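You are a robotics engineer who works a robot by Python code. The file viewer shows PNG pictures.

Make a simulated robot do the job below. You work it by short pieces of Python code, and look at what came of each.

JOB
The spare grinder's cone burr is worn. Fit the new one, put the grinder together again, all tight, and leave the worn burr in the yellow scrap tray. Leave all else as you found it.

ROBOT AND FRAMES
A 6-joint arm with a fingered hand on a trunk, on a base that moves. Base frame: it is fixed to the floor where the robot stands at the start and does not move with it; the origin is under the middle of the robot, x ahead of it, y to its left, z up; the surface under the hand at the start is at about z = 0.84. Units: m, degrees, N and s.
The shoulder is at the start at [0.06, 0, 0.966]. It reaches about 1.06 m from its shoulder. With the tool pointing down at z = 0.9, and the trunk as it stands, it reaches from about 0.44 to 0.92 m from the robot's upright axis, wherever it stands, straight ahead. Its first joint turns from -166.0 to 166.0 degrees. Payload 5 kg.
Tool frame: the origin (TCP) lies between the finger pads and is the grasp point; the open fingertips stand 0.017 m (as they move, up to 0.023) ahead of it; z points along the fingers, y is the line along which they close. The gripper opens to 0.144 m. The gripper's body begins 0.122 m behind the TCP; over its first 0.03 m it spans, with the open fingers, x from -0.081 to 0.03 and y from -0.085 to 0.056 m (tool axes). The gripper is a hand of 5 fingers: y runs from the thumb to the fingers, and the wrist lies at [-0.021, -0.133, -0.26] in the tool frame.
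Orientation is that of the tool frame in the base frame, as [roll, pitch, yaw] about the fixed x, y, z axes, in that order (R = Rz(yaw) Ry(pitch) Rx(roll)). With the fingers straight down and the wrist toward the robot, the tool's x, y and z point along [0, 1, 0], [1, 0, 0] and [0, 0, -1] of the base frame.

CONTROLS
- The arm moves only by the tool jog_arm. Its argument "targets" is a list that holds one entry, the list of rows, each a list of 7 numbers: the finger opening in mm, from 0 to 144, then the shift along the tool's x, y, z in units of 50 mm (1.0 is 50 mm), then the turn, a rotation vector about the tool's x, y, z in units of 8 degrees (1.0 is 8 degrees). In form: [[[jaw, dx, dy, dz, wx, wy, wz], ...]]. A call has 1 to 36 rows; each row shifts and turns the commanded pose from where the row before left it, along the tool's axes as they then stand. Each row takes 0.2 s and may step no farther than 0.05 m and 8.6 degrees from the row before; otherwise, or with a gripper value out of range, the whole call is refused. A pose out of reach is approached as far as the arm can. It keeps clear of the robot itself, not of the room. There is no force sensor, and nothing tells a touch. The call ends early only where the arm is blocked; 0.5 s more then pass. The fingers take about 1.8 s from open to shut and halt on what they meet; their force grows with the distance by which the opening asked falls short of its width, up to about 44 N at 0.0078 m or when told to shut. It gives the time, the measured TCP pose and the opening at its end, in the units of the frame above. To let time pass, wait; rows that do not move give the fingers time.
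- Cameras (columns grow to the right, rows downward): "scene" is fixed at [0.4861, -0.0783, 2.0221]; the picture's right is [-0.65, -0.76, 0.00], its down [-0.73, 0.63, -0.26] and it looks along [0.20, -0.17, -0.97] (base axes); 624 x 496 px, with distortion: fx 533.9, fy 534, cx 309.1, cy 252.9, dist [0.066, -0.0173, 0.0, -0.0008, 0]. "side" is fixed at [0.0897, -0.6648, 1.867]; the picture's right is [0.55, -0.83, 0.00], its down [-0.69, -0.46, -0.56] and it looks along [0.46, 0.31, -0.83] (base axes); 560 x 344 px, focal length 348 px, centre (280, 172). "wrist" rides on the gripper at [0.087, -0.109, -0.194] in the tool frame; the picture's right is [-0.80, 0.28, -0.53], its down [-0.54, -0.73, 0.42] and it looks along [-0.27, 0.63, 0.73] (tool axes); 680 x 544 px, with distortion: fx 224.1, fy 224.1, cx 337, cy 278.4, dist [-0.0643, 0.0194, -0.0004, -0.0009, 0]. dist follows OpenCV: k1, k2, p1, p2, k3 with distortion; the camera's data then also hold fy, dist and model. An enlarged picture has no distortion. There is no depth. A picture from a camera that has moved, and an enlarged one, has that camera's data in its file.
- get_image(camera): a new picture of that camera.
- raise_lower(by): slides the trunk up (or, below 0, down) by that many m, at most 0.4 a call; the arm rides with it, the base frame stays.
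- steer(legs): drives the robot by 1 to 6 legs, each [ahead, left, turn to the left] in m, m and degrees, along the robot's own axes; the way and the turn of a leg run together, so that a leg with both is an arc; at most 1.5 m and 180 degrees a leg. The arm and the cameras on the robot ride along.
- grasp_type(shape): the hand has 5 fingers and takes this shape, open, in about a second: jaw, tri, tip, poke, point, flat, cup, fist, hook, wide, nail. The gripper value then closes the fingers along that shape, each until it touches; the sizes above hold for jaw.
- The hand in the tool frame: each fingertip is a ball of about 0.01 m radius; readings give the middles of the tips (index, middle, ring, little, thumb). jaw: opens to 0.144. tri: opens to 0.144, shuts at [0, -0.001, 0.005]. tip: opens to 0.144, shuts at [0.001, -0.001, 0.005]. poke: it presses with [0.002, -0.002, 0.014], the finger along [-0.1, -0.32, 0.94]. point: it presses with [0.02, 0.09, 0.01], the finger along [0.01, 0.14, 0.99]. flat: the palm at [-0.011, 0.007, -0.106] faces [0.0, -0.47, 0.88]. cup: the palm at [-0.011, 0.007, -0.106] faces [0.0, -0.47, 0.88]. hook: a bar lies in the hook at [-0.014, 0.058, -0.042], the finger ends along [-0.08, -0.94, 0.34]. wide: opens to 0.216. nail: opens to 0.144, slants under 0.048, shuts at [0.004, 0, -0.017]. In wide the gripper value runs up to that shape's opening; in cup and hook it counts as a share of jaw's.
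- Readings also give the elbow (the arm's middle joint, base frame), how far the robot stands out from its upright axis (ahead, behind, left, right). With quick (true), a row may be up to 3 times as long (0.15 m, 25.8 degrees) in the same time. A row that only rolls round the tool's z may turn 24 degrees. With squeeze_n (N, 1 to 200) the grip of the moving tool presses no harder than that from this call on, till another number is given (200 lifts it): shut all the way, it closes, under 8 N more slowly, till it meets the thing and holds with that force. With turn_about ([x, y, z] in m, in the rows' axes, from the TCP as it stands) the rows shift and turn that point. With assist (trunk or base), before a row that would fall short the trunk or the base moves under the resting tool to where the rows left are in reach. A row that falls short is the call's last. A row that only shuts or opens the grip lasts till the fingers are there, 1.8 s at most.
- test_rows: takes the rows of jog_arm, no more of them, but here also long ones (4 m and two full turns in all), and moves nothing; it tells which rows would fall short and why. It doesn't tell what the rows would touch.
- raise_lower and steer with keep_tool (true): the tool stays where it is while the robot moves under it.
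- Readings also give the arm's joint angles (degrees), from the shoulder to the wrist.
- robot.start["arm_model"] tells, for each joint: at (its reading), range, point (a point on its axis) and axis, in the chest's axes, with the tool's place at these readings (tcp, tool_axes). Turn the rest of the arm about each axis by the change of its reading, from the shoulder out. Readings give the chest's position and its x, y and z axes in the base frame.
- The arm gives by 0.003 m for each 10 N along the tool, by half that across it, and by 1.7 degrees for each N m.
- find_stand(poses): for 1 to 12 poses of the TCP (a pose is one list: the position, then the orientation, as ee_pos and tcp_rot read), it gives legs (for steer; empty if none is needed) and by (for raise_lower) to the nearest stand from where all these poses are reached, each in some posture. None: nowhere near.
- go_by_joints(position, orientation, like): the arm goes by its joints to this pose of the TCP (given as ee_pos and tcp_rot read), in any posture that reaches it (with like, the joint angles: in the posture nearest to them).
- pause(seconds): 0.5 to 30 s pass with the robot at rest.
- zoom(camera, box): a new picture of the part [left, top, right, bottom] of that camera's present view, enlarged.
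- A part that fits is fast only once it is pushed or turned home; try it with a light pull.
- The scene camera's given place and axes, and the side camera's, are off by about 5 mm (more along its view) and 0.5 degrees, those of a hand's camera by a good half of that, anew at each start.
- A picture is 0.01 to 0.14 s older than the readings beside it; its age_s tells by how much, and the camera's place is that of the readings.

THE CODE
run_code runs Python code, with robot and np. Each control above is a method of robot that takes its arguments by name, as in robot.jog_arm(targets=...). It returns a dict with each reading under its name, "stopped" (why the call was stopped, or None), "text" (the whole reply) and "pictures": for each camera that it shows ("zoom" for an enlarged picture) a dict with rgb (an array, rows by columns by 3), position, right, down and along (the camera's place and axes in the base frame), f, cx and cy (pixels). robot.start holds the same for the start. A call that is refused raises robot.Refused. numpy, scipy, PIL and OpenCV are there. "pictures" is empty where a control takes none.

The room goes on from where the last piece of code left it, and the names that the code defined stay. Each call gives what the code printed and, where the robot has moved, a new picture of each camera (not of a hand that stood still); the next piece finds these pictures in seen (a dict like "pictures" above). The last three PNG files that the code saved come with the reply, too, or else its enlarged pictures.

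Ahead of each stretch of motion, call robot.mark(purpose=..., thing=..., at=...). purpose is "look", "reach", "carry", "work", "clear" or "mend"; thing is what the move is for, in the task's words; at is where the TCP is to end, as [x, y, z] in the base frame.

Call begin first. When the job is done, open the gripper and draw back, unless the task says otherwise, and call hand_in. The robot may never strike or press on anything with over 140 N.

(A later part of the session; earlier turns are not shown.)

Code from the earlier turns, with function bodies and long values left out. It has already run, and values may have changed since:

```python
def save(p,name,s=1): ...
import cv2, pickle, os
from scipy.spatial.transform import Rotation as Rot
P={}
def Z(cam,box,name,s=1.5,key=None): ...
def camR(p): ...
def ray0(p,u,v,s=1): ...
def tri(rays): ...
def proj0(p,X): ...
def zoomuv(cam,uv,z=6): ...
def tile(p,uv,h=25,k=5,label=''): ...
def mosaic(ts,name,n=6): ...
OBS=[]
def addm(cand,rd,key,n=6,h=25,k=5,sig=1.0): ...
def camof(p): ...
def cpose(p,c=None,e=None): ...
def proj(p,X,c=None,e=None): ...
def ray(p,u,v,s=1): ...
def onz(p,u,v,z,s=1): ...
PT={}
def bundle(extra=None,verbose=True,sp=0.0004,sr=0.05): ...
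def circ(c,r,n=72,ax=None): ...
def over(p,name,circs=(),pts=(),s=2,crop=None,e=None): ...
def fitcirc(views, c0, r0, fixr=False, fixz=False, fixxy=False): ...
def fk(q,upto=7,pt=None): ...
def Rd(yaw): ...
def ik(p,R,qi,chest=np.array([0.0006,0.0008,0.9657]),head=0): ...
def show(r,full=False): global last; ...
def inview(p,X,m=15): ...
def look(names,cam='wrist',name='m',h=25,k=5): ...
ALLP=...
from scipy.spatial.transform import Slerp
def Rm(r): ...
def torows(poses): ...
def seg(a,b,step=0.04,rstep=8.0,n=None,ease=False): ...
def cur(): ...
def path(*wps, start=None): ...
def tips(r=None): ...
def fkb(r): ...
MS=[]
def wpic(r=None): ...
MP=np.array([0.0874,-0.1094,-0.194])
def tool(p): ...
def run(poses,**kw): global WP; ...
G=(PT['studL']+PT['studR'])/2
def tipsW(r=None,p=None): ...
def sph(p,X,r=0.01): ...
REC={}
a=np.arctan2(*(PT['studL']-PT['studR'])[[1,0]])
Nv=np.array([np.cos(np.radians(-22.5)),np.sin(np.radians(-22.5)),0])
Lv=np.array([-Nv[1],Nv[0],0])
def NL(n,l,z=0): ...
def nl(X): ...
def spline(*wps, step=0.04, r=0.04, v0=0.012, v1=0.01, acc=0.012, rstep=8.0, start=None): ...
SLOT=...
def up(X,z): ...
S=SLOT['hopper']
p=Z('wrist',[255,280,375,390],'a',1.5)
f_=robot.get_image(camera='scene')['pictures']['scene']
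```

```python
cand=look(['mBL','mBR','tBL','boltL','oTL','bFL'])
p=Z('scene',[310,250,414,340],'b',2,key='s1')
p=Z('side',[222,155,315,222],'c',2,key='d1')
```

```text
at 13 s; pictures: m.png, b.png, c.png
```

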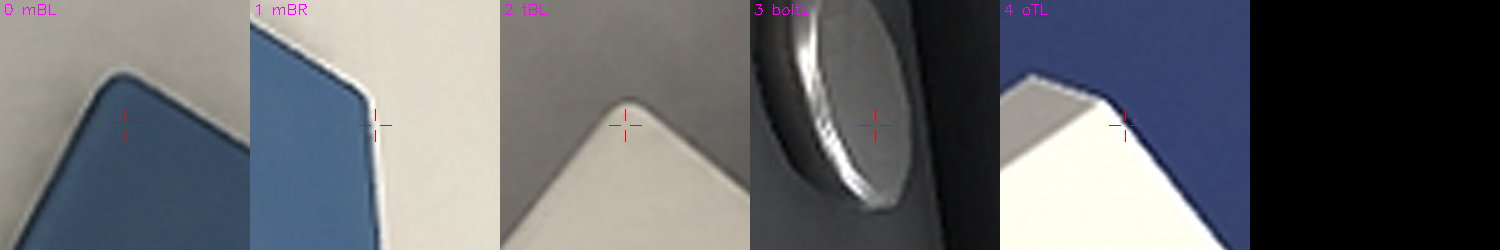

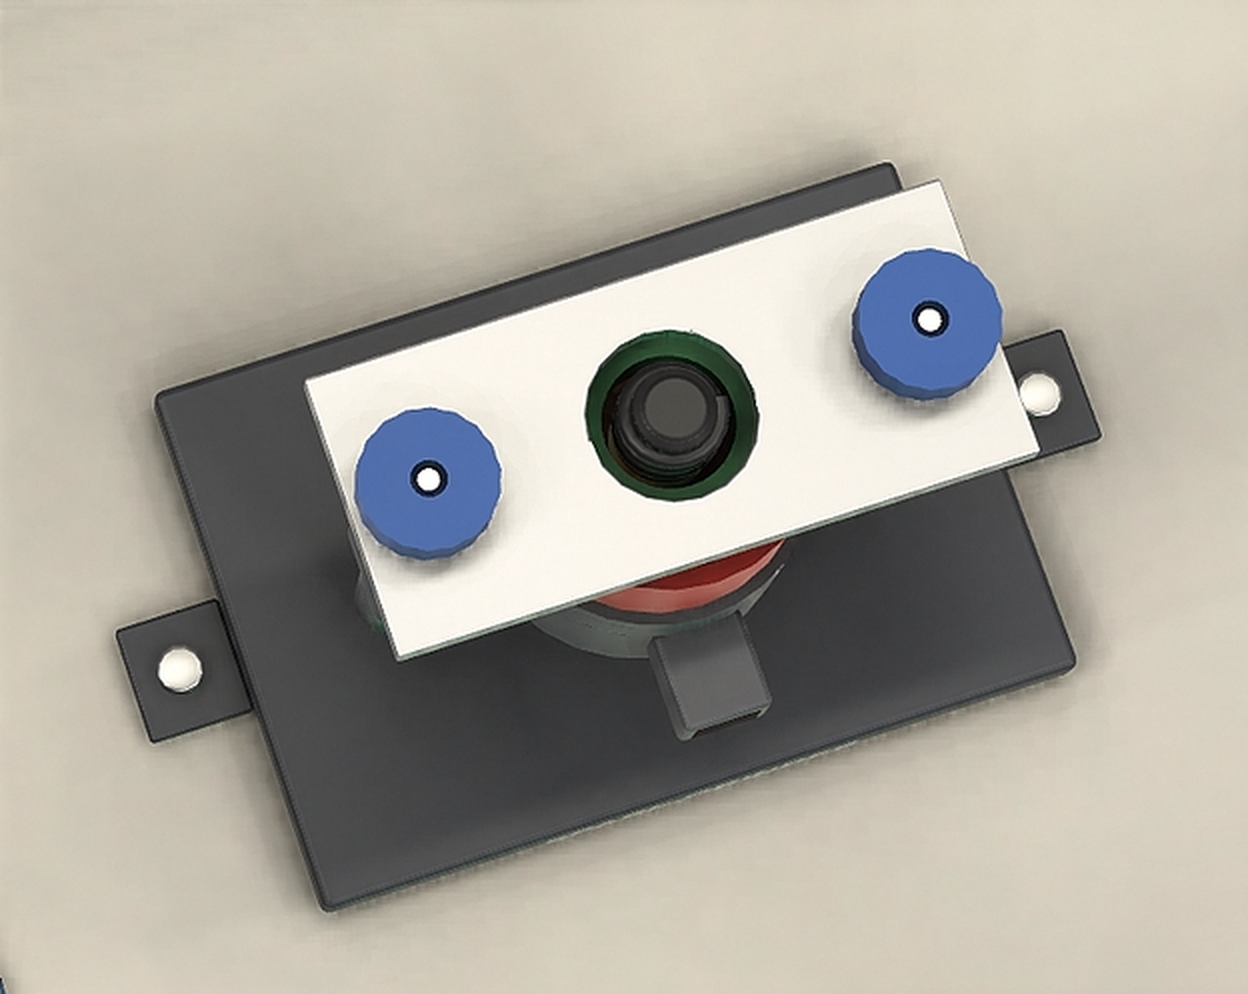

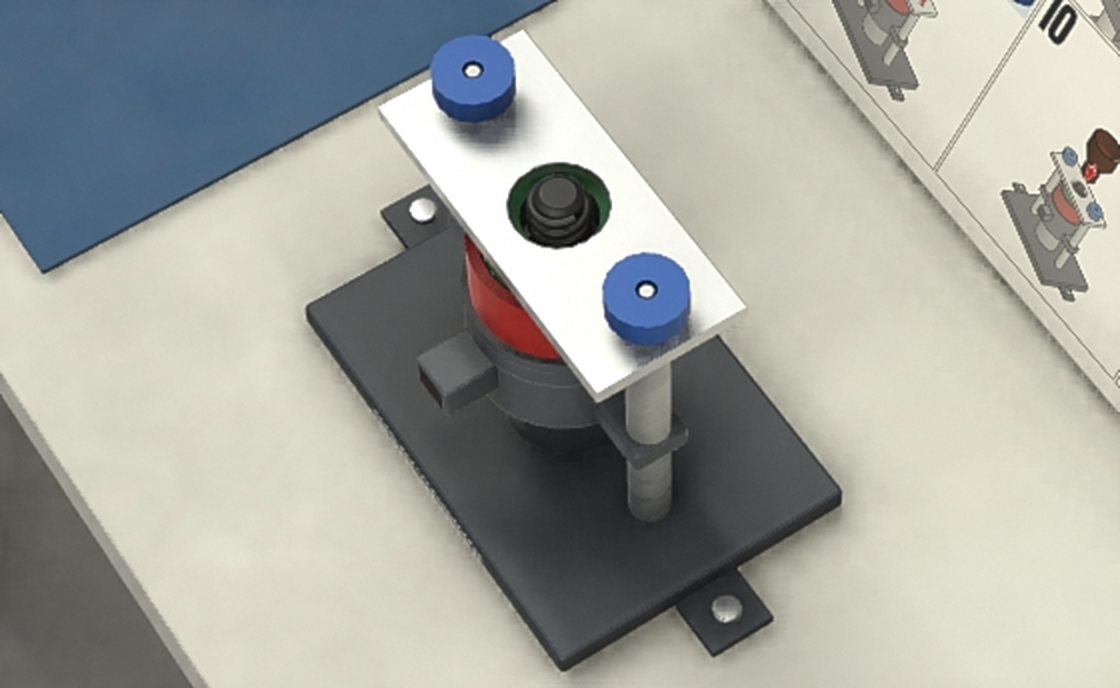

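```python
addm(cand,[(118,58),(369,93),(626,90),(866,105),(1102,100)],'w3',sig=1.5)
for n,uv in [('studL',(473,71)),('pBL',(524,31)),('mFR',(44,270))]: OBS.append((n,'side',P['d1'],(np.array(uv)+.5)/2-.5,1.0,''))
bundle(sp=0.0005,sr=0.05)
print(np.mean([m[0] for m in MS],0),np.std([m[0] for m in MS],0))
```

```text
rms 0.38522107056690325 []
scene [ 0.9742  2.2449 -1.9236] [-0.0348 -0.0706 -0.0609] sd [2.0394 2.3099 3.2737]
side [ 0.1476 -0.4753  1.3914] [0.224  0.0049 0.0762] sd [2.1535 2.1907 3.0913]
wrist [-1.3106 -2.595   1.0893] [ 0.0416 -0.0044  0.194 ] sd [1.8418 1.7361 2.6322]
w0 [0.1229 0.338  0.0184] [-0.005  -0.0246 -0.0311]
w1 [-0.3764 -0.1956  0.3437] [ 0.0171 -0.0088 -0.0167]
w2 [ 0.4911 -0.1179 -0.197 ] [ 0.0343  0.0054 -0.0071]
w3 [-0.1865 -0.0252 -0.1499] [-0.0282  0.0249  0.0553]
bBR [ 0.5915 -0.397   0.846 ] [1.7 1.5 3. ]
bFL [ 0.552  -0.2091  0.8459] [1.7 1.5 3. ]
bFR [ 0.4915 -0.3553  0.846 ] [1.7 1.5 3. ]
boltL [ 0.6069 -0.218   0.8447] [1.7 1.5 2.9]
boltR [ 0.5362 -0.3878  0.8446] [1.7 1.5 3. ]
burr [ 0.9984 -0.0204  0.8618] [1.8 1.6 3.1]
mBL [0.8937 0.1316 0.84  ] [1.8 1.7 3. ]
mBR [ 0.7475 -0.219   0.8401] [1.6 1.5 3. ]
mFL [0.6629 0.2275 0.8401] [1.9 1.9 3. ]
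mFR [ 0.517  -0.1231  0.84  ] [1.7 1.6 3. ]
oTL [ 0.8915 -0.3135  1.1031] [1.5 1.4 3. ]
oTR [ 0.7288 -0.7011  1.1031] [1.6 1.5 3. ]
pBL [ 0.6203 -0.2563  0.9617] [1.6 1.5 2.9]
pBR [ 0.5726 -0.3703  0.9618] [1.6 1.4 2.9]
pFL [ 0.5708 -0.2358  0.9618] [1.6 1.5 2.9]
pFR [ 0.5234 -0.3497  0.9618] [1.6 1.5 2.9]
studL [ 0.5903 -0.2587  0.976 ] [1.6 1.5 2.9]
studR [ 0.5533 -0.3474  0.976 ] [1.6 1.5 2.9]
tBL [1.1806 0.0933 0.837 ] [2.1 1.8 3.2]
tBR [ 0.7189 -1.0134  0.837 ] [2.2 2.1 3.2]
tFL [0.6643 0.3084 0.837 ] [2.  2.1 3.2]
[ 0.0874 -0.11   -0.1933] [0.001  0.0006 0.0006]
at 13 s; pictures: none, as the robot has not moved
```

```python
S=SLOT['hopper']
r=run(path(dict(p=up(S,0.8995),step=0.004)))
p=Z('wrist',[255,280,375,390],'a',1.5)
P['hs']=zoomuv('side',proj(P['side0'],up(S,0.87))); save(P['hs'],'b.png',2)
```

```text
t 13.6 pos [0.8297, 0.1093, 0.9021] rot [-179.9, -0.1, 67.6] w 0.0494 stop None
   ee err [-0.8 -1.3  2.6] cam err [-0.9 -0.2  2.1] deg [-0.06  0.07  0.1 ] q [-11.6, 19.3, 0.0, 93.5, -43.8, 46.2, 41.8] chest 0.9675
tips [[13.0, 35.0, 5.5], [-12.4, 33.9, 4.4], [0.2, -35.9, 3.7]]
at 14 s; pictures: scene, wrist, side, a.png, b.png
```

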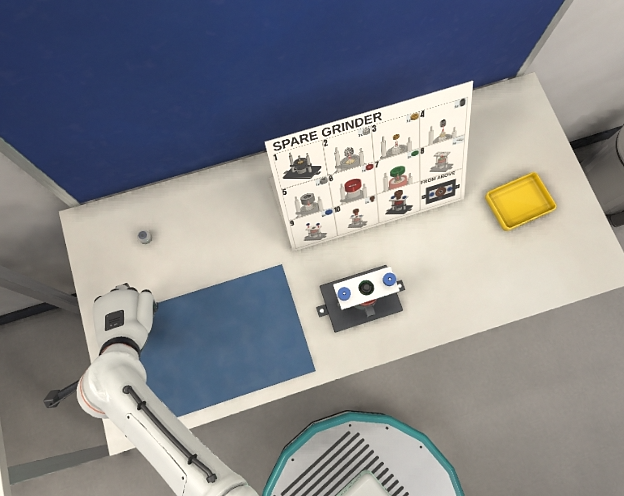

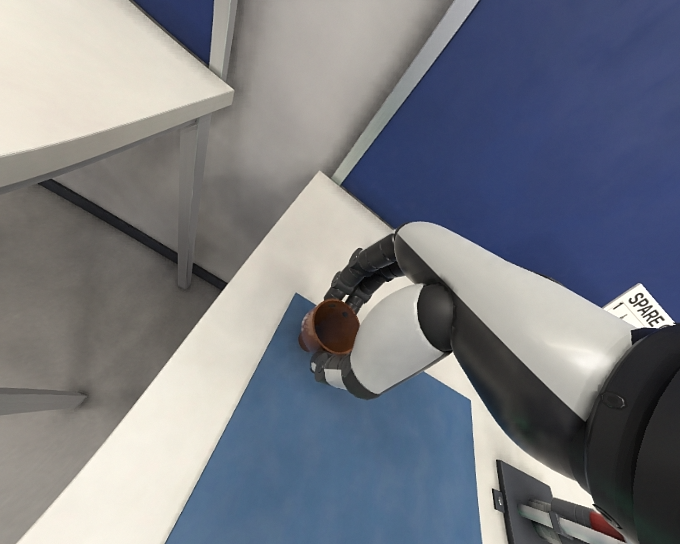

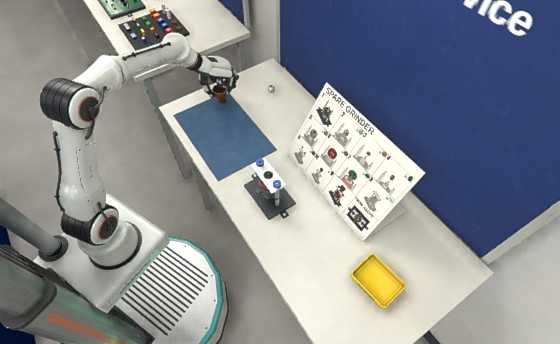

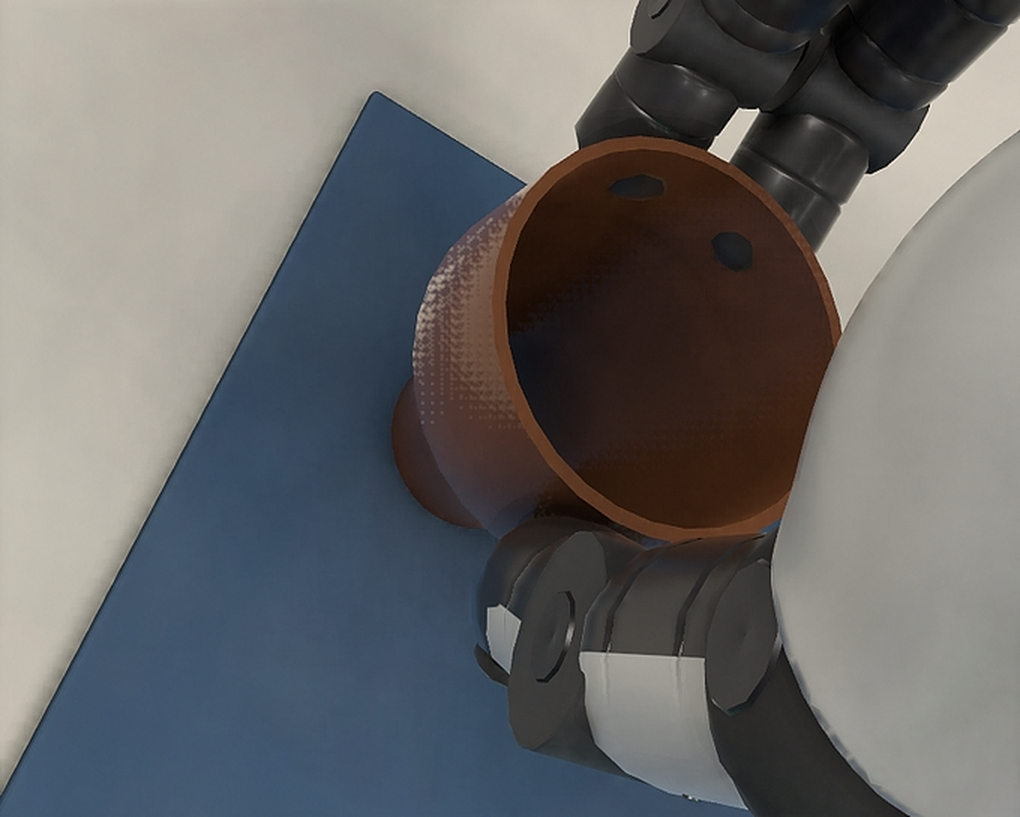

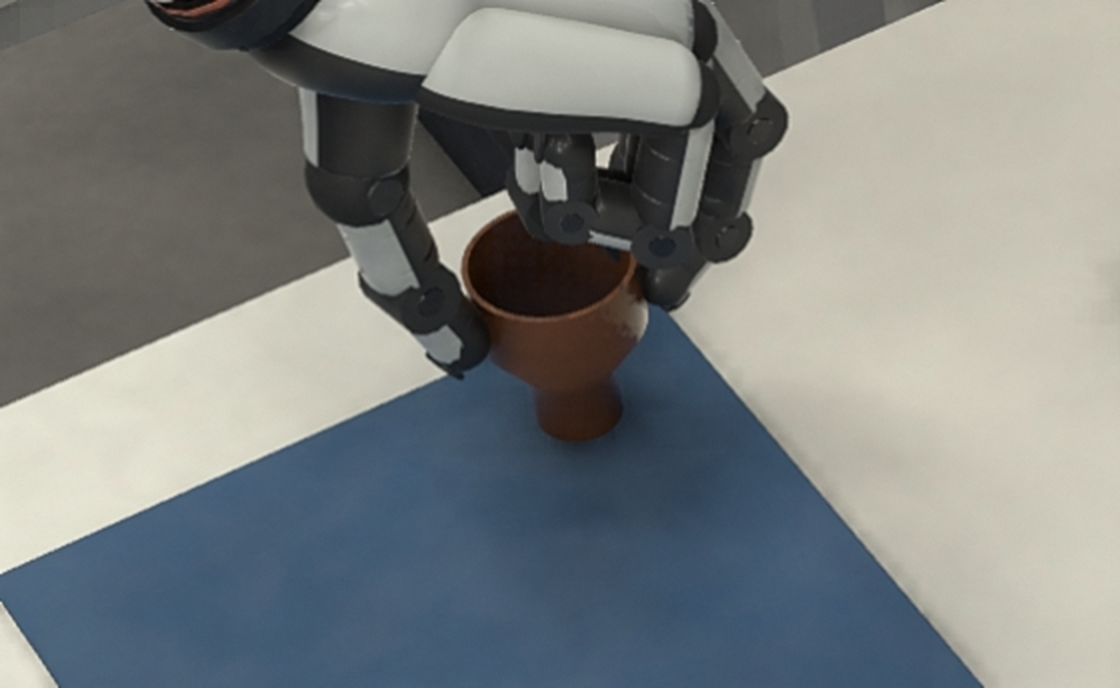

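```python
REC['hopper'].update(put=cur(),puttool=tool(WP))
p=P['hop_grip']
c,rr,e=fitcirc([(p,[(360,241),(468,350),(420,432),(290,432),(250,345),(290,262)],2)],PT['studL']+[0,0,0.001],.013,fixz=True); print('top',c,rr,e)
print('bot',fitcirc([(p,[(222,370),(250,445),(330,481),(400,465)],2)],[c[0],c[1],0.967],rr,fixxy=True,fixr=True))
CH=np.array([0.1021,0.029,0.9664])
def ikb(p,yaw,qi=None): return ik(p,Rd(yaw) if np.isscalar(yaw) else yaw,last['joint angles'] if qi is None else qi,np.array(last['chest position']))
for nm in ['studL','studR']:
  for sg in (1,-1):
    q=np.array([47.4,-6.6,0,102.8,2.8,59.9,-48.6])
    for yaw in np.arange(60,60+sg*150,sg*10):
        q,e=ikb(up(PT[nm],.98),yaw,q)
        if abs(yaw-60)>=80: print(nm,yaw,q.round(0),round(e*1000,1))
        if e>.001: break
```

```text
top [ 0.5903 -0.258   0.977 ] 0.012744327475861468 0.6375640252145893
bot (array([ 0.5903, -0.258 ,  0.9662]), np.float64(0.012744327475861468), np.float64(1.1049331804458777))
studL 140 [  49.   16.    0.   88.    5.  102. -136.] 0.0
studL 150 [  48.   19.    0.   83.   -1.  110. -147.] 0.0
studL 160 [  46.   23.    0.   78.   -8.  119. -158.] 0.0
studL 170 [  45.   26.    0.   73.  -15.  128. -170.] 0.0
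studL 180 [  42.   26.    0.   73.  -19.  127. -172.] 22.1
studL -20 [ 19.   6.   0. 100. -66.  93.  73.] 0.0
studL -30 [ 19.  10.   0.  96. -68. 102.  76.] 0.0
studL -40 [ 19.  13.   0.  91. -70. 110.  79.] 0.0
studL -50 [ 20.  17.   0.  86. -72. 119.  81.] 0.0
studL -60 [ 21.  21.   0.  81. -74. 128.  83.] 0.0
studL -70 [ 22.  24.   0.  76. -77. 137.  85.] 0.0
studL -80 [ 24.  27.   0.  72. -80. 146.  85.] 0.0
studR 140 [  57.   24.    0.   76.   -1.  112. -146.] 0.0
studR 150 [  56.   28.    0.   71.   -9.  121. -158.] 0.0
studR 160 [  54.   31.    0.   66.  -17.  131. -170.] 0.0
studR 170 [  52.   30.    0.   67.  -20.  129. -172.] 23.5
studR -20 [ 31.   7.   0.  99. -63.  84.  67.] 0.0
studR -30 [ 30.  10.   0.  95. -66.  93.  71.] 0.0
studR -40 [ 30.  14.   0.  90. -68. 102.  75.] 0.0
studR -50 [ 30.  18.   0.  85. -71. 111.  77.] 0.0
studR -60 [ 31.  22.   0.  80. -73. 121.  79.] 0.0
studR -70 [ 32.  25.   0.  74. -76. 130.  80.] 0.0
studR -80 [ 33.  29.   0.  69. -80. 140.  80.] 0.0
at 14 s; pictures: none, as the robot has not moved
```

```python
S=SLOT['hopper']
robot.mark(purpose='clear',thing='hopper',at=list(up(S,0.95)))
r=run(path(dict(w=74,n=1)))
NLc=np.array([0.5900,-0.2587,0.977])
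robot.mark(purpose='reach',thing='left blue nut',at=list(up(NLc,0.979)))
r=run(spline((up(S,0.975),),(up(NLc,1.06),-45,50),(up(NLc,1.003),-60,44)))
p=Z('wrist',[265,280,378,370],None,key='x'); over(p,'a',[(NLc,.013)]+[sph(p,X) for X in tipsW()],s=1.5)
cand=look(ALLP)
```

```text
t 15.3 pos [0.8289, 0.1098, 0.901] rot [-180.0, 0.0, 67.5] w 0.0734 stop None
   ee err [-1.6 -0.8  1.5] cam err [-0.5 -1.   0.3] deg [-0.2   0.14  0.11] q [-11.7, 19.4, 0.0, 93.7, -44.0, 46.0, 42.1] chest 0.9674
tips [[13.4, 46.7, 5.8], [-11.9, 46.3, 6.0], [-0.1, -49.1, 3.9]]
t 20.5 pos [0.5874, -0.2596, 1.0037] rot [-179.9, 0.1, -60.0] w 0.0454 stop None
   ee err [-2.6 -0.9  0.7] cam err [-2.8  0.3  0.6] deg [0.15 0.04 0.11] q [21.1, 19.7, 0.0, 78.6, -77.6, 132.5, 78.3] chest 0.967
tips [[12.4, 31.1, 5.7], [-12.7, 31.5, 5.5], [-0.2, -32.7, 4.0]]
at 20 s; pictures: scene, wrist, side, a.png, m.png
```

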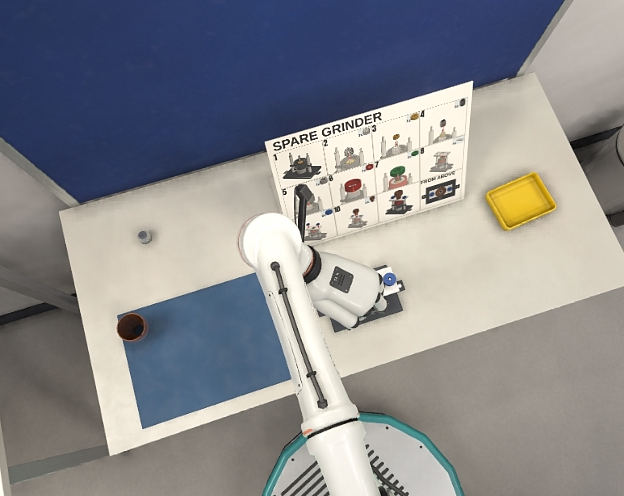

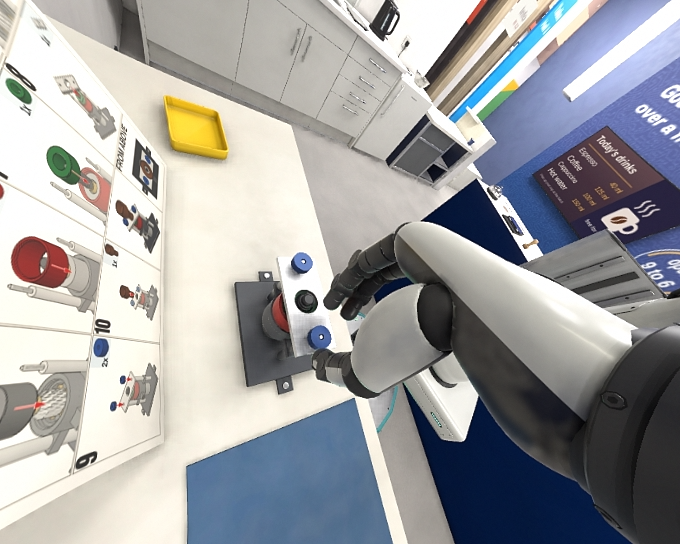

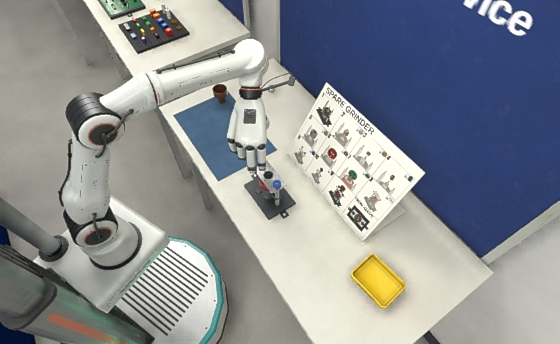

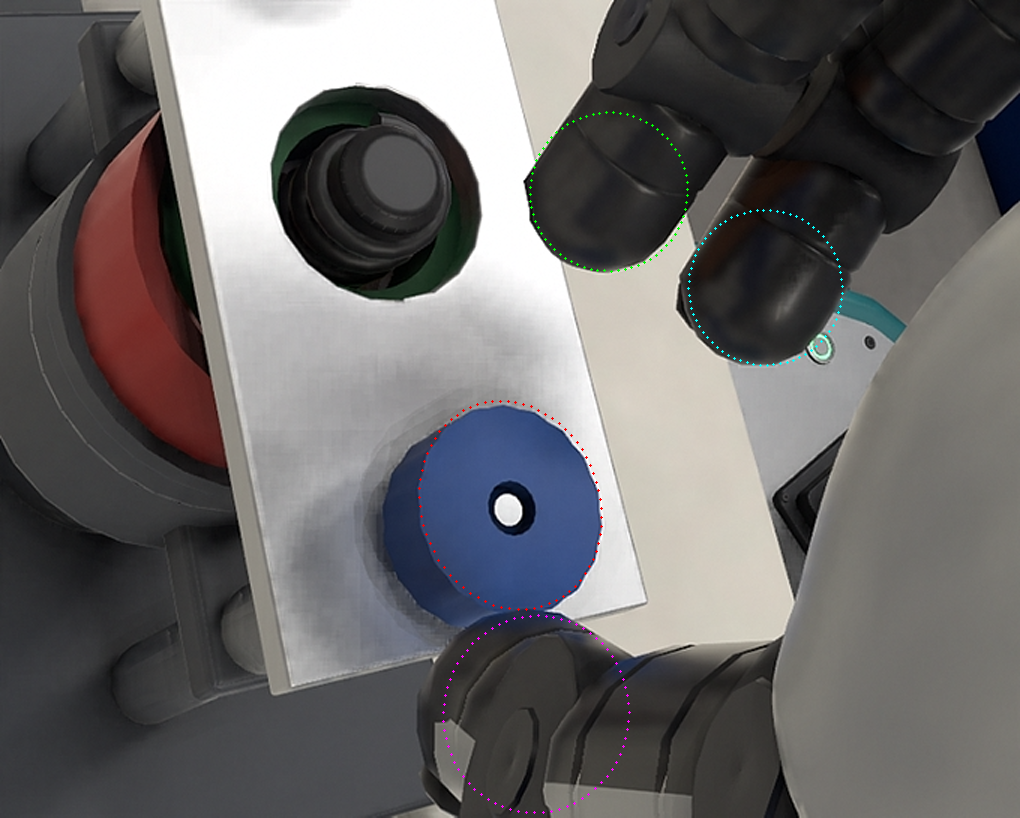

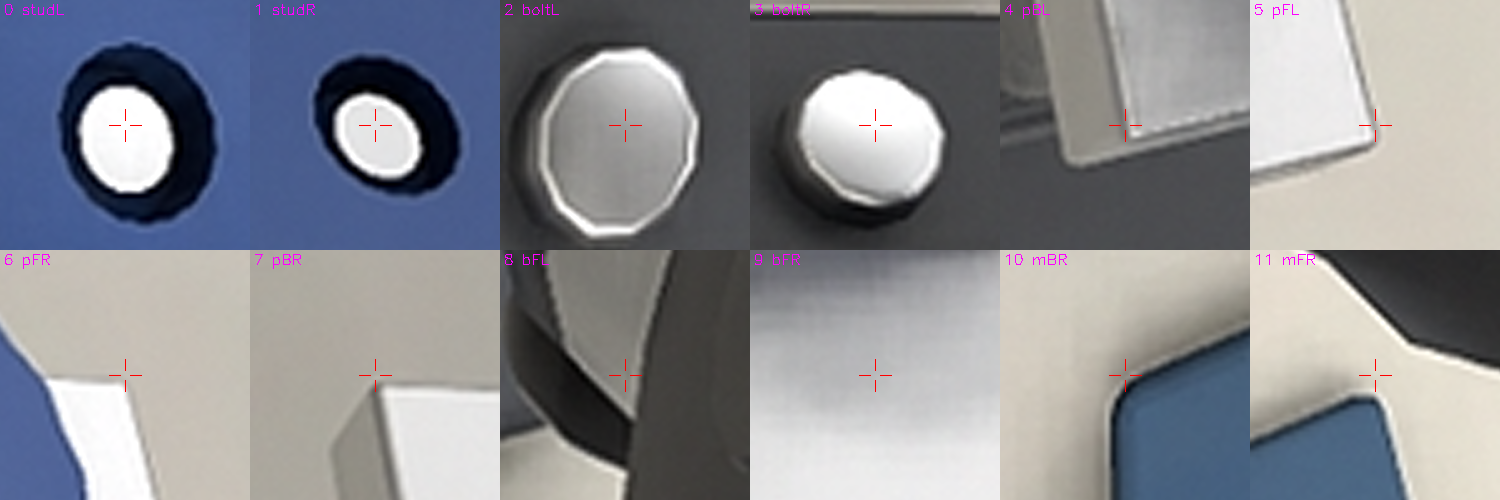

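```python
addm(cand,[(126,139),(378,135),(620,141),(872,137),(1130,136),(1376,145),(131,381),(379,386),None,None,(1115,387),(1376,391)],'w4')
TIPOBS=[(P['x'],tipsW()[0],(np.array([607,192])+.5)/1.5-.5),(P['x'],tipsW()[1],(np.array([761,287])+.5)/1.5-.5)]
def extra(C,E,X):
    r=[]
    for p,T,uv in TIPOBS: r+=list((proj(p,T,C['wrist'])-uv)/5.)
    return r
bundle(extra,sp=0.0005,sr=0.05)
print(np.mean([m[0] for m in MS],0),np.std([m[0] for m in MS],0),MP)
```

```text
rms 0.3851769857137032 []
scene [ 0.959   2.1983 -2.1967] [-0.0279 -0.077  -0.0447] sd [1.4804 1.8308 1.7399]
side [-0.0361 -0.9147  1.2699] [0.2209 0.0142 0.0946] sd [1.7022 1.5862 1.9626]
wrist [-1.1349 -2.9267  0.9779] [ 0.0423 -0.0065  0.198 ] sd [0.6081 0.5795 1.0281]
w0 [0.1591 0.3562 0.0092] [-0.0056 -0.0223 -0.039 ]
w1 [-0.3739 -0.1989  0.3219] [ 0.0173 -0.0085 -0.0263]
w2 [ 0.48   -0.0581 -0.1884] [ 0.0367  0.0085 -0.0183]
w3 [-0.1777 -0.0052 -0.1629] [-0.0272  0.0157  0.0516]
w4 [-0.0408 -0.097   0.027 ] [-0.0014  0.0001  0.036 ]
bBR [ 0.5917 -0.3969  0.8464] [0.7 0.6 1.4]
bFL [ 0.5522 -0.209   0.8463] [0.4 0.4 1.4]
bFR [ 0.4916 -0.3552  0.8464] [0.5 0.5 1.4]
boltL [ 0.6072 -0.218   0.8449] [0.4 0.4 1.2]
boltR [ 0.5365 -0.3877  0.8448] [0.5 0.5 1.2]
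burr [ 0.9987 -0.0204  0.8621] [1.  0.8 1.5]
mBL [0.894  0.1316 0.8403] [0.8 0.7 1.3]
mBR [ 0.7477 -0.2191  0.8403] [0.4 0.4 1.2]
mFL [0.6633 0.2276 0.8404] [0.8 0.8 1.3]
mFR [ 0.5173 -0.123   0.8403] [0.4 0.4 1.2]
oTL [ 0.8917 -0.3135  1.1034] [0.6 0.6 1.3]
oTR [ 0.7288 -0.701   1.1034] [0.9 0.9 1.3]
pBL [ 0.6203 -0.2562  0.9623] [0.4 0.4 1.1]
pBR [ 0.5727 -0.3701  0.9624] [0.4 0.4 1.1]
pFL [ 0.5711 -0.2356  0.9622] [0.4 0.4 1.1]
pFR [ 0.5235 -0.3496  0.9625] [0.4 0.4 1.1]
studL [ 0.5904 -0.2586  0.9765] [0.4 0.4 1.1]
studR [ 0.5535 -0.3473  0.9765] [0.4 0.4 1.1]
tBL [1.1809 0.0932 0.8373] [1.5 1.  1.5]
tBR [ 0.7188 -1.0133  0.8373] [1.5 1.6 1.6]
tFL [0.6646 0.3085 0.8373] [1.1 1.1 1.5]
[ 0.0875 -0.1099 -0.1932] [0.001  0.0007 0.0006] [ 0.0874 -0.1094 -0.194 ]
at 20 s; pictures: none, as the robot has not moved
```

```python
ERR={'G':{-60:np.array([-2.8,0.3,0.6]),67.5:np.array([-0.9,-0.3,-0.7])}}
def err(yaw,key='G'):
    ks=sorted(ERR[key]); return np.array([np.interp(yaw,ks,[ERR[key][k][i] for k in ks]) for i in range(3)])/1000
def turn(c,y0,y1,z0,z1,w,rstep=8.0,key='G',off=(0,0)):
    n=int(np.ceil(abs(y1-y0)/rstep)); out=[]
    for t in np.arange(1,n+1)/n:
        y=y0+(y1-y0)*t; out.append((up(c,z0+(z1-z0)*t)-err(y,key)-Rd(y)@[off[0],off[1],0],Rd(y),w))
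    return out
SL=PT['studL'].copy(); SR=PT['studR'].copy()
NB=[275,290,388,380]
robot.mark(purpose='reach',thing='left blue nut',at=list(up(SL,0.9795)))
r=run(path(dict(p=up(SL,0.9795)-err(-60),w=38,step=0.009)))
p=Z('wrist',NB,None,key='x'); ims=[over(p,None,[(up(SL,.9775),.013)],s=1)]
r=run(path(dict(w=0,n=1)),squeeze_n=25)
p=Z('wrist',NB,None,key='n0'); ims.append(over(p,None,[(up(SL,.9775),.013)],s=1))
robot.mark(purpose='work',thing='left blue nut (unscrew)',at=list(up(SL,0.98)))
r=run(turn(SL,-60,0,0.9795,0.9798,0,6))
p=Z('wrist',NB,None,key='n1'); ims.append(over(p,None,[(up(SL,.9775),.013)],s=1))
p=Z('side',[245,145,300,185],None,key='x'); ims.append(cv2.resize(np.asarray(p['rgb']).astype('uint8'),ims[0].shape[1::-1]))
mosaic(ims,'m.png',2)
```

```text
t 21.5 pos [0.5918, -0.2591, 0.9824] rot [-180.0, 0.0, -60.0] w 0.0389 stop None
   ee err [-1.4 -0.2  3.5] cam err [-3.5  1.9  1.8] deg [0.02 0.12 0.07] q [20.9, 20.5, 0.0, 80.7, -74.6, 128.4, 82.8] chest 0.967
tips [[11.9, 29.5, 4.8], [-11.2, 29.5, 5.9], [0.6, -28.7, 2.6]]
t 23.8 pos [0.5904, -0.2598, 0.9808] rot [179.9, 0.0, -59.9] w 0.0194 stop None
   ee err [-2.8 -0.9  1.9] cam err [-2.3  0.3  1.9] deg [-0.12  0.24  0.1 ] q [20.9, 20.6, 0.0, 80.7, -74.7, 128.4, 82.7] chest 0.967
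tips [[12.2, 14.6, 5.0], [-13.1, 16.4, 5.1], [1.2, -21.1, 3.1]]
t 26.2 pos [0.5918, -0.2591, 0.9808] rot [179.9, 0.2, 0.1] w 0.0194 stop None
   ee err [-0.5 -0.5  1. ] cam err [-1.1  0.5  0.3] deg [-0.2   0.42  0.04] q [20.8, -1.0, 0.0, 107.5, -60.1, 76.3, 61.9] chest 0.9669
tips [[12.2, 14.6, 5.0], [-13.1, 16.4, 5.1], [0.9, -19.6, 3.1]]
at 26 s; pictures: scene, wrist, side, m.png
```

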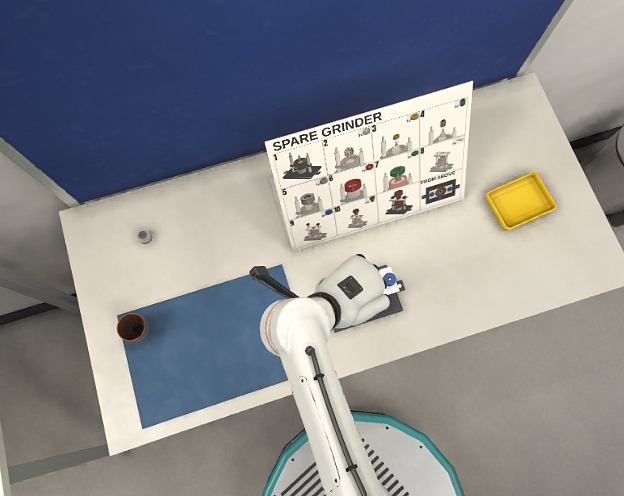

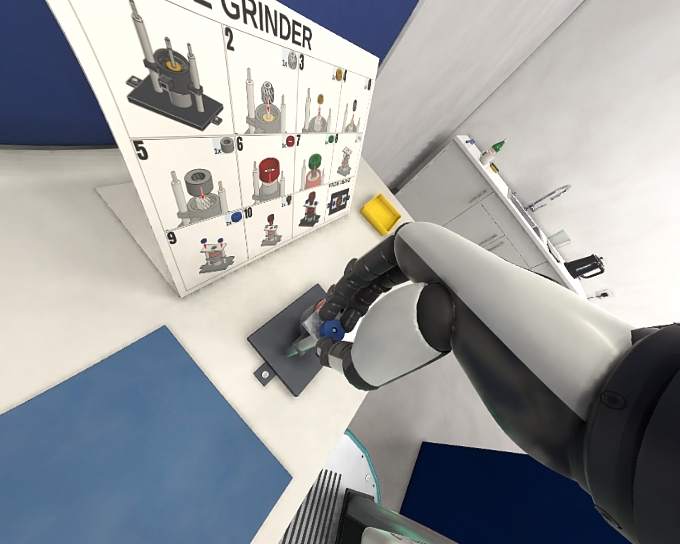

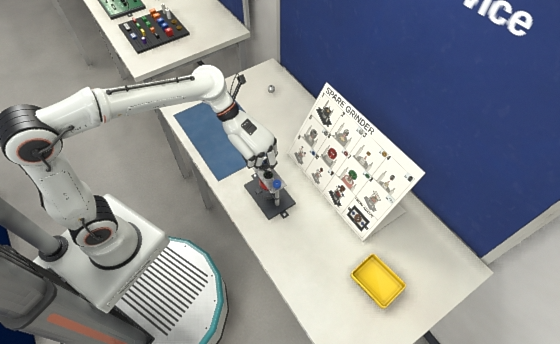

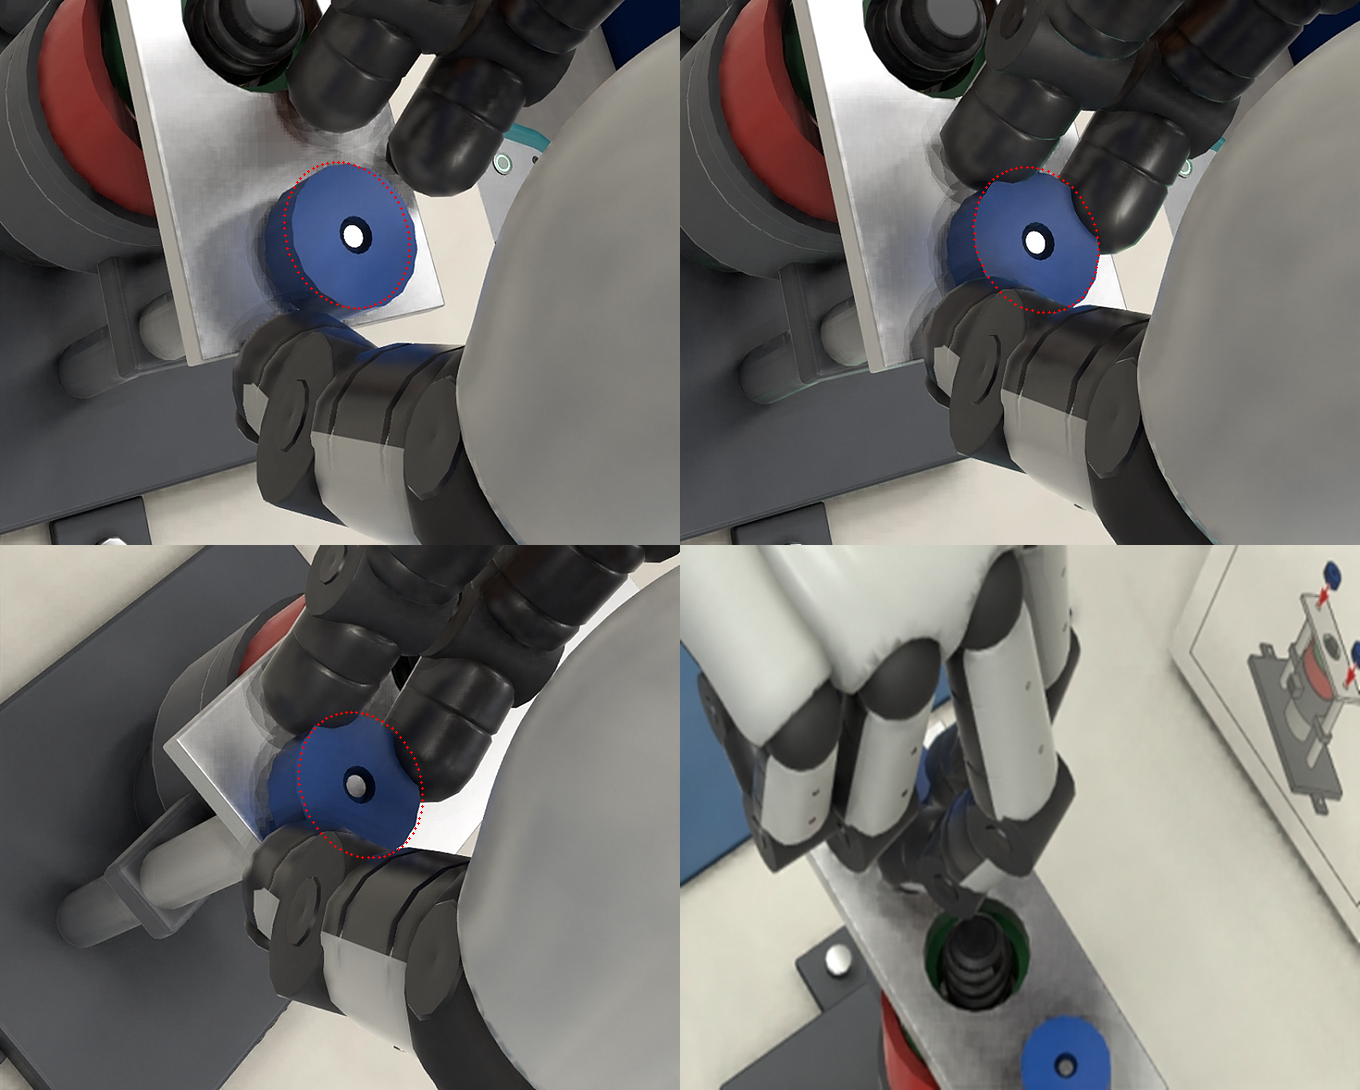

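```python
r=run(turn(SL,0,160,0.9798,0.9808,0,8))
p=Z('wrist',NB,None,key='n2'); over(p,'a',[(up(SL,.9775),.013),(up(SL,.9765),.002)],s=2,pts=[PT[k] for k in ['pFL','pBL','pFR','pBR','studR']])
p=Z('side',[222,150,315,210],'b',2,key='x')
p=Z('scene',[310,250,414,340],'c',1.5,key='x')
```

```text
t 30.5 pos [0.589, -0.2583, 0.983] rot [179.9, 0.0, 159.8] w 0.0173 stop None
   ee err [-2.3  0.   1.5] cam err [-0.7  1.  -0.5] deg [ 0.01 -0.16 -0.2 ] q [46.4, 22.2, 0.0, 78.2, -7.5, 119.1, -157.7] chest 0.967
tips [[12.5, 13.6, 5.9], [-13.1, 16.4, 5.1], [0.0, -20.8, 3.9]]
at 30 s; pictures: scene, wrist, side, a.png, b.png, c.png
```

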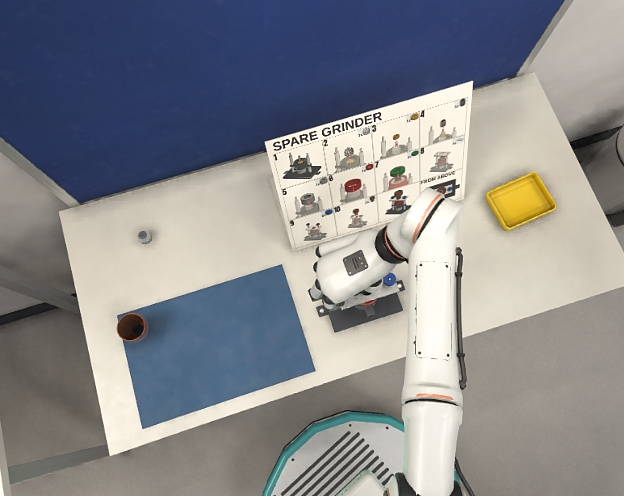

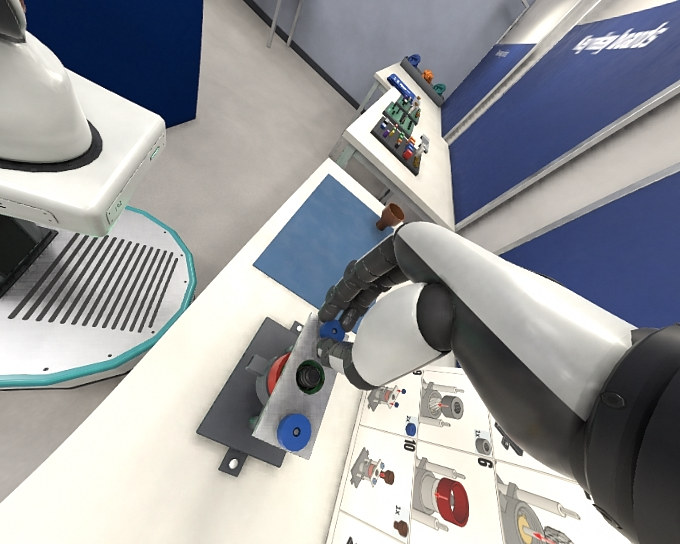

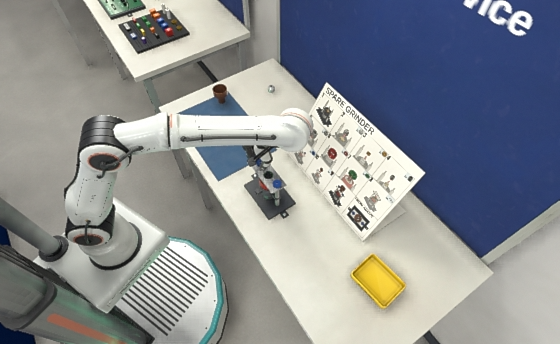

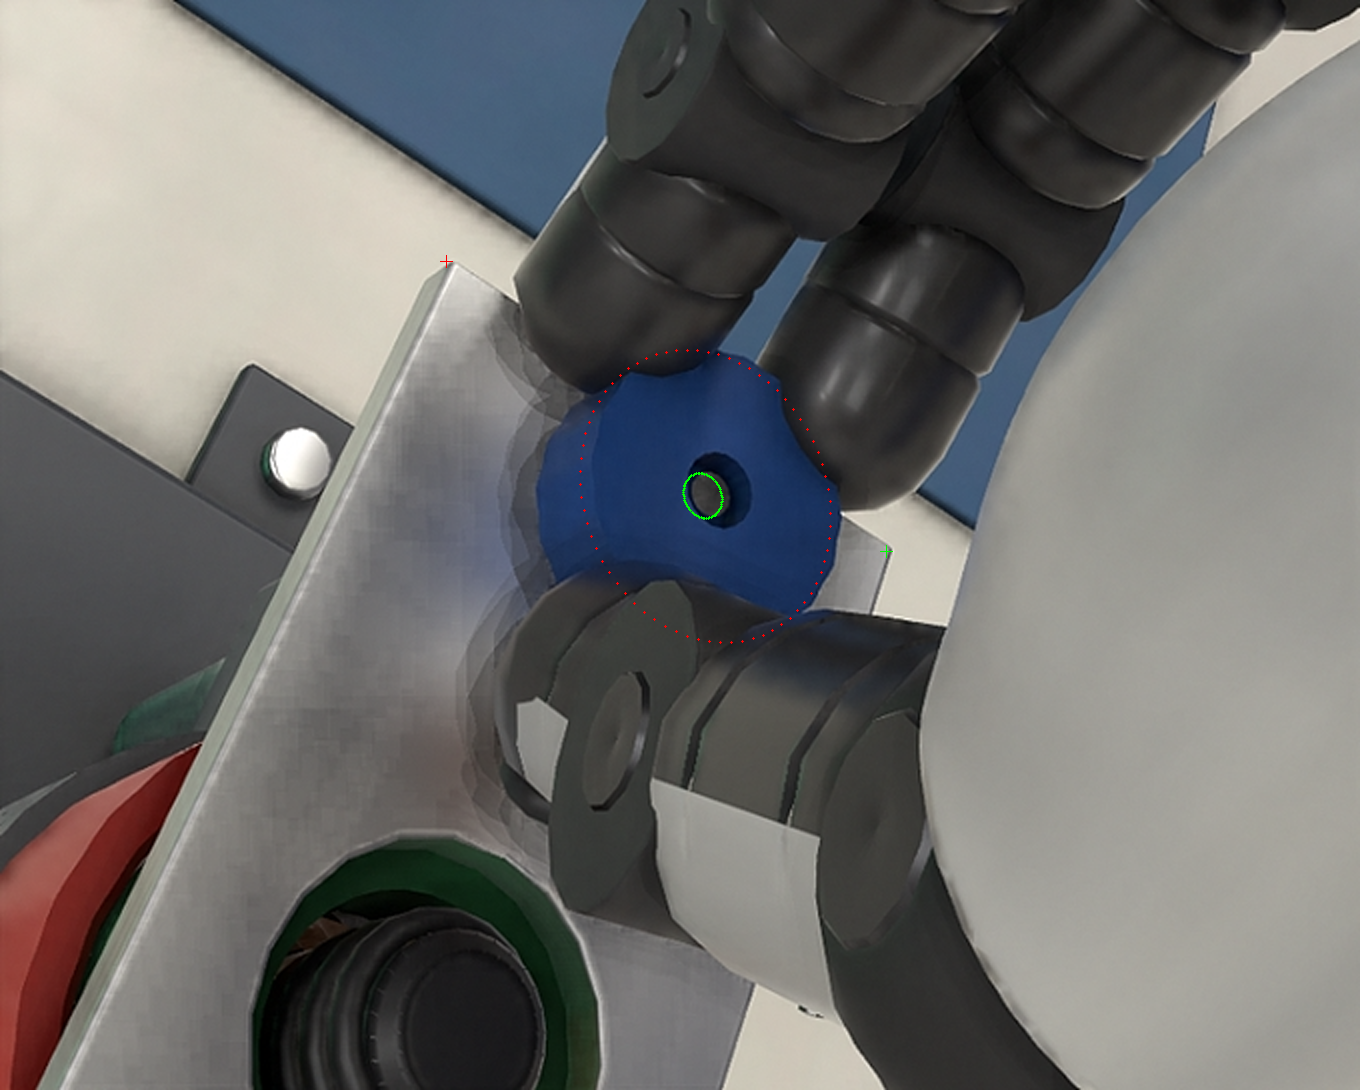

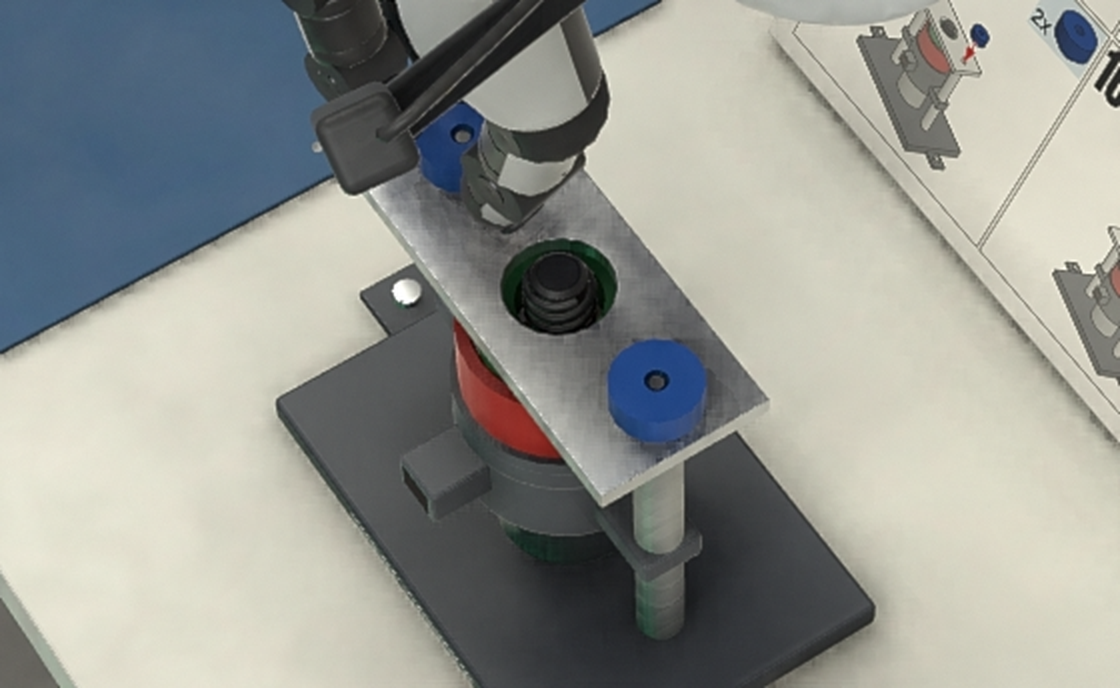

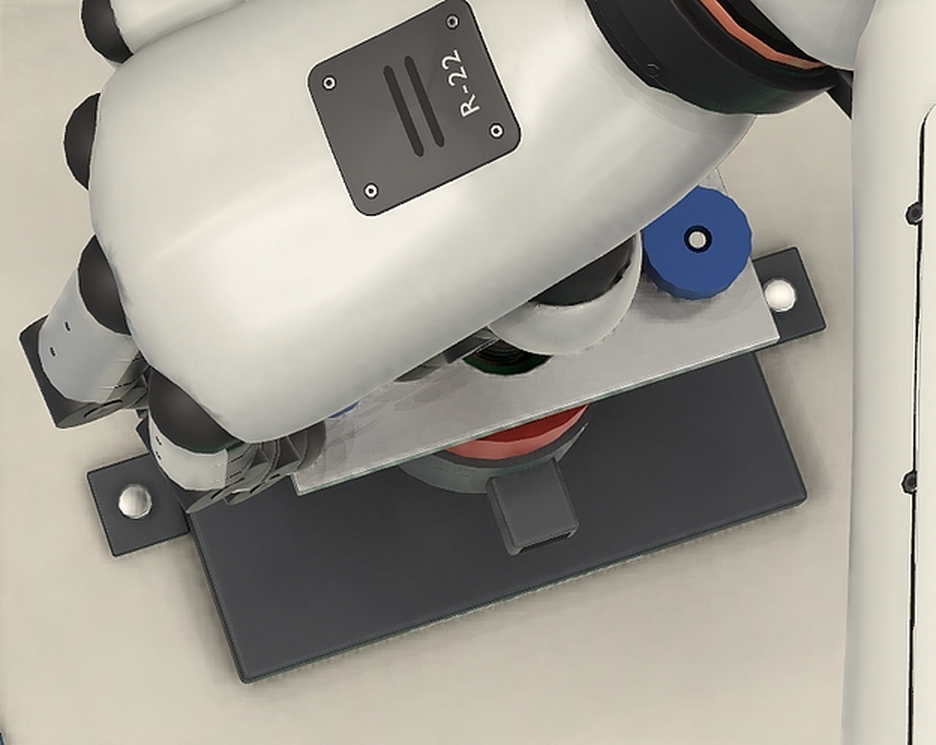

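```python
def zscale(p,X): 
    d=proj(p,np.array(X)+[0,0,0.001])-proj(p,X); return d
ts=[]
for k in ['n0','n1','n2']:
    q=proj(P[k],SL); t=tile(P[k],q,30,8,k).astype(float); t=(255*(t/255)**0.6).astype('uint8'); ts.append(t); print(zscale(P[k],SL)*8)
mosaic(ts,'m.png',3)
```

```text
[ 23.5255 -11.6656]
[ 23.912  -11.4815]
[ 23.5789 -11.3224]
at 30 s; pictures: m.png
```

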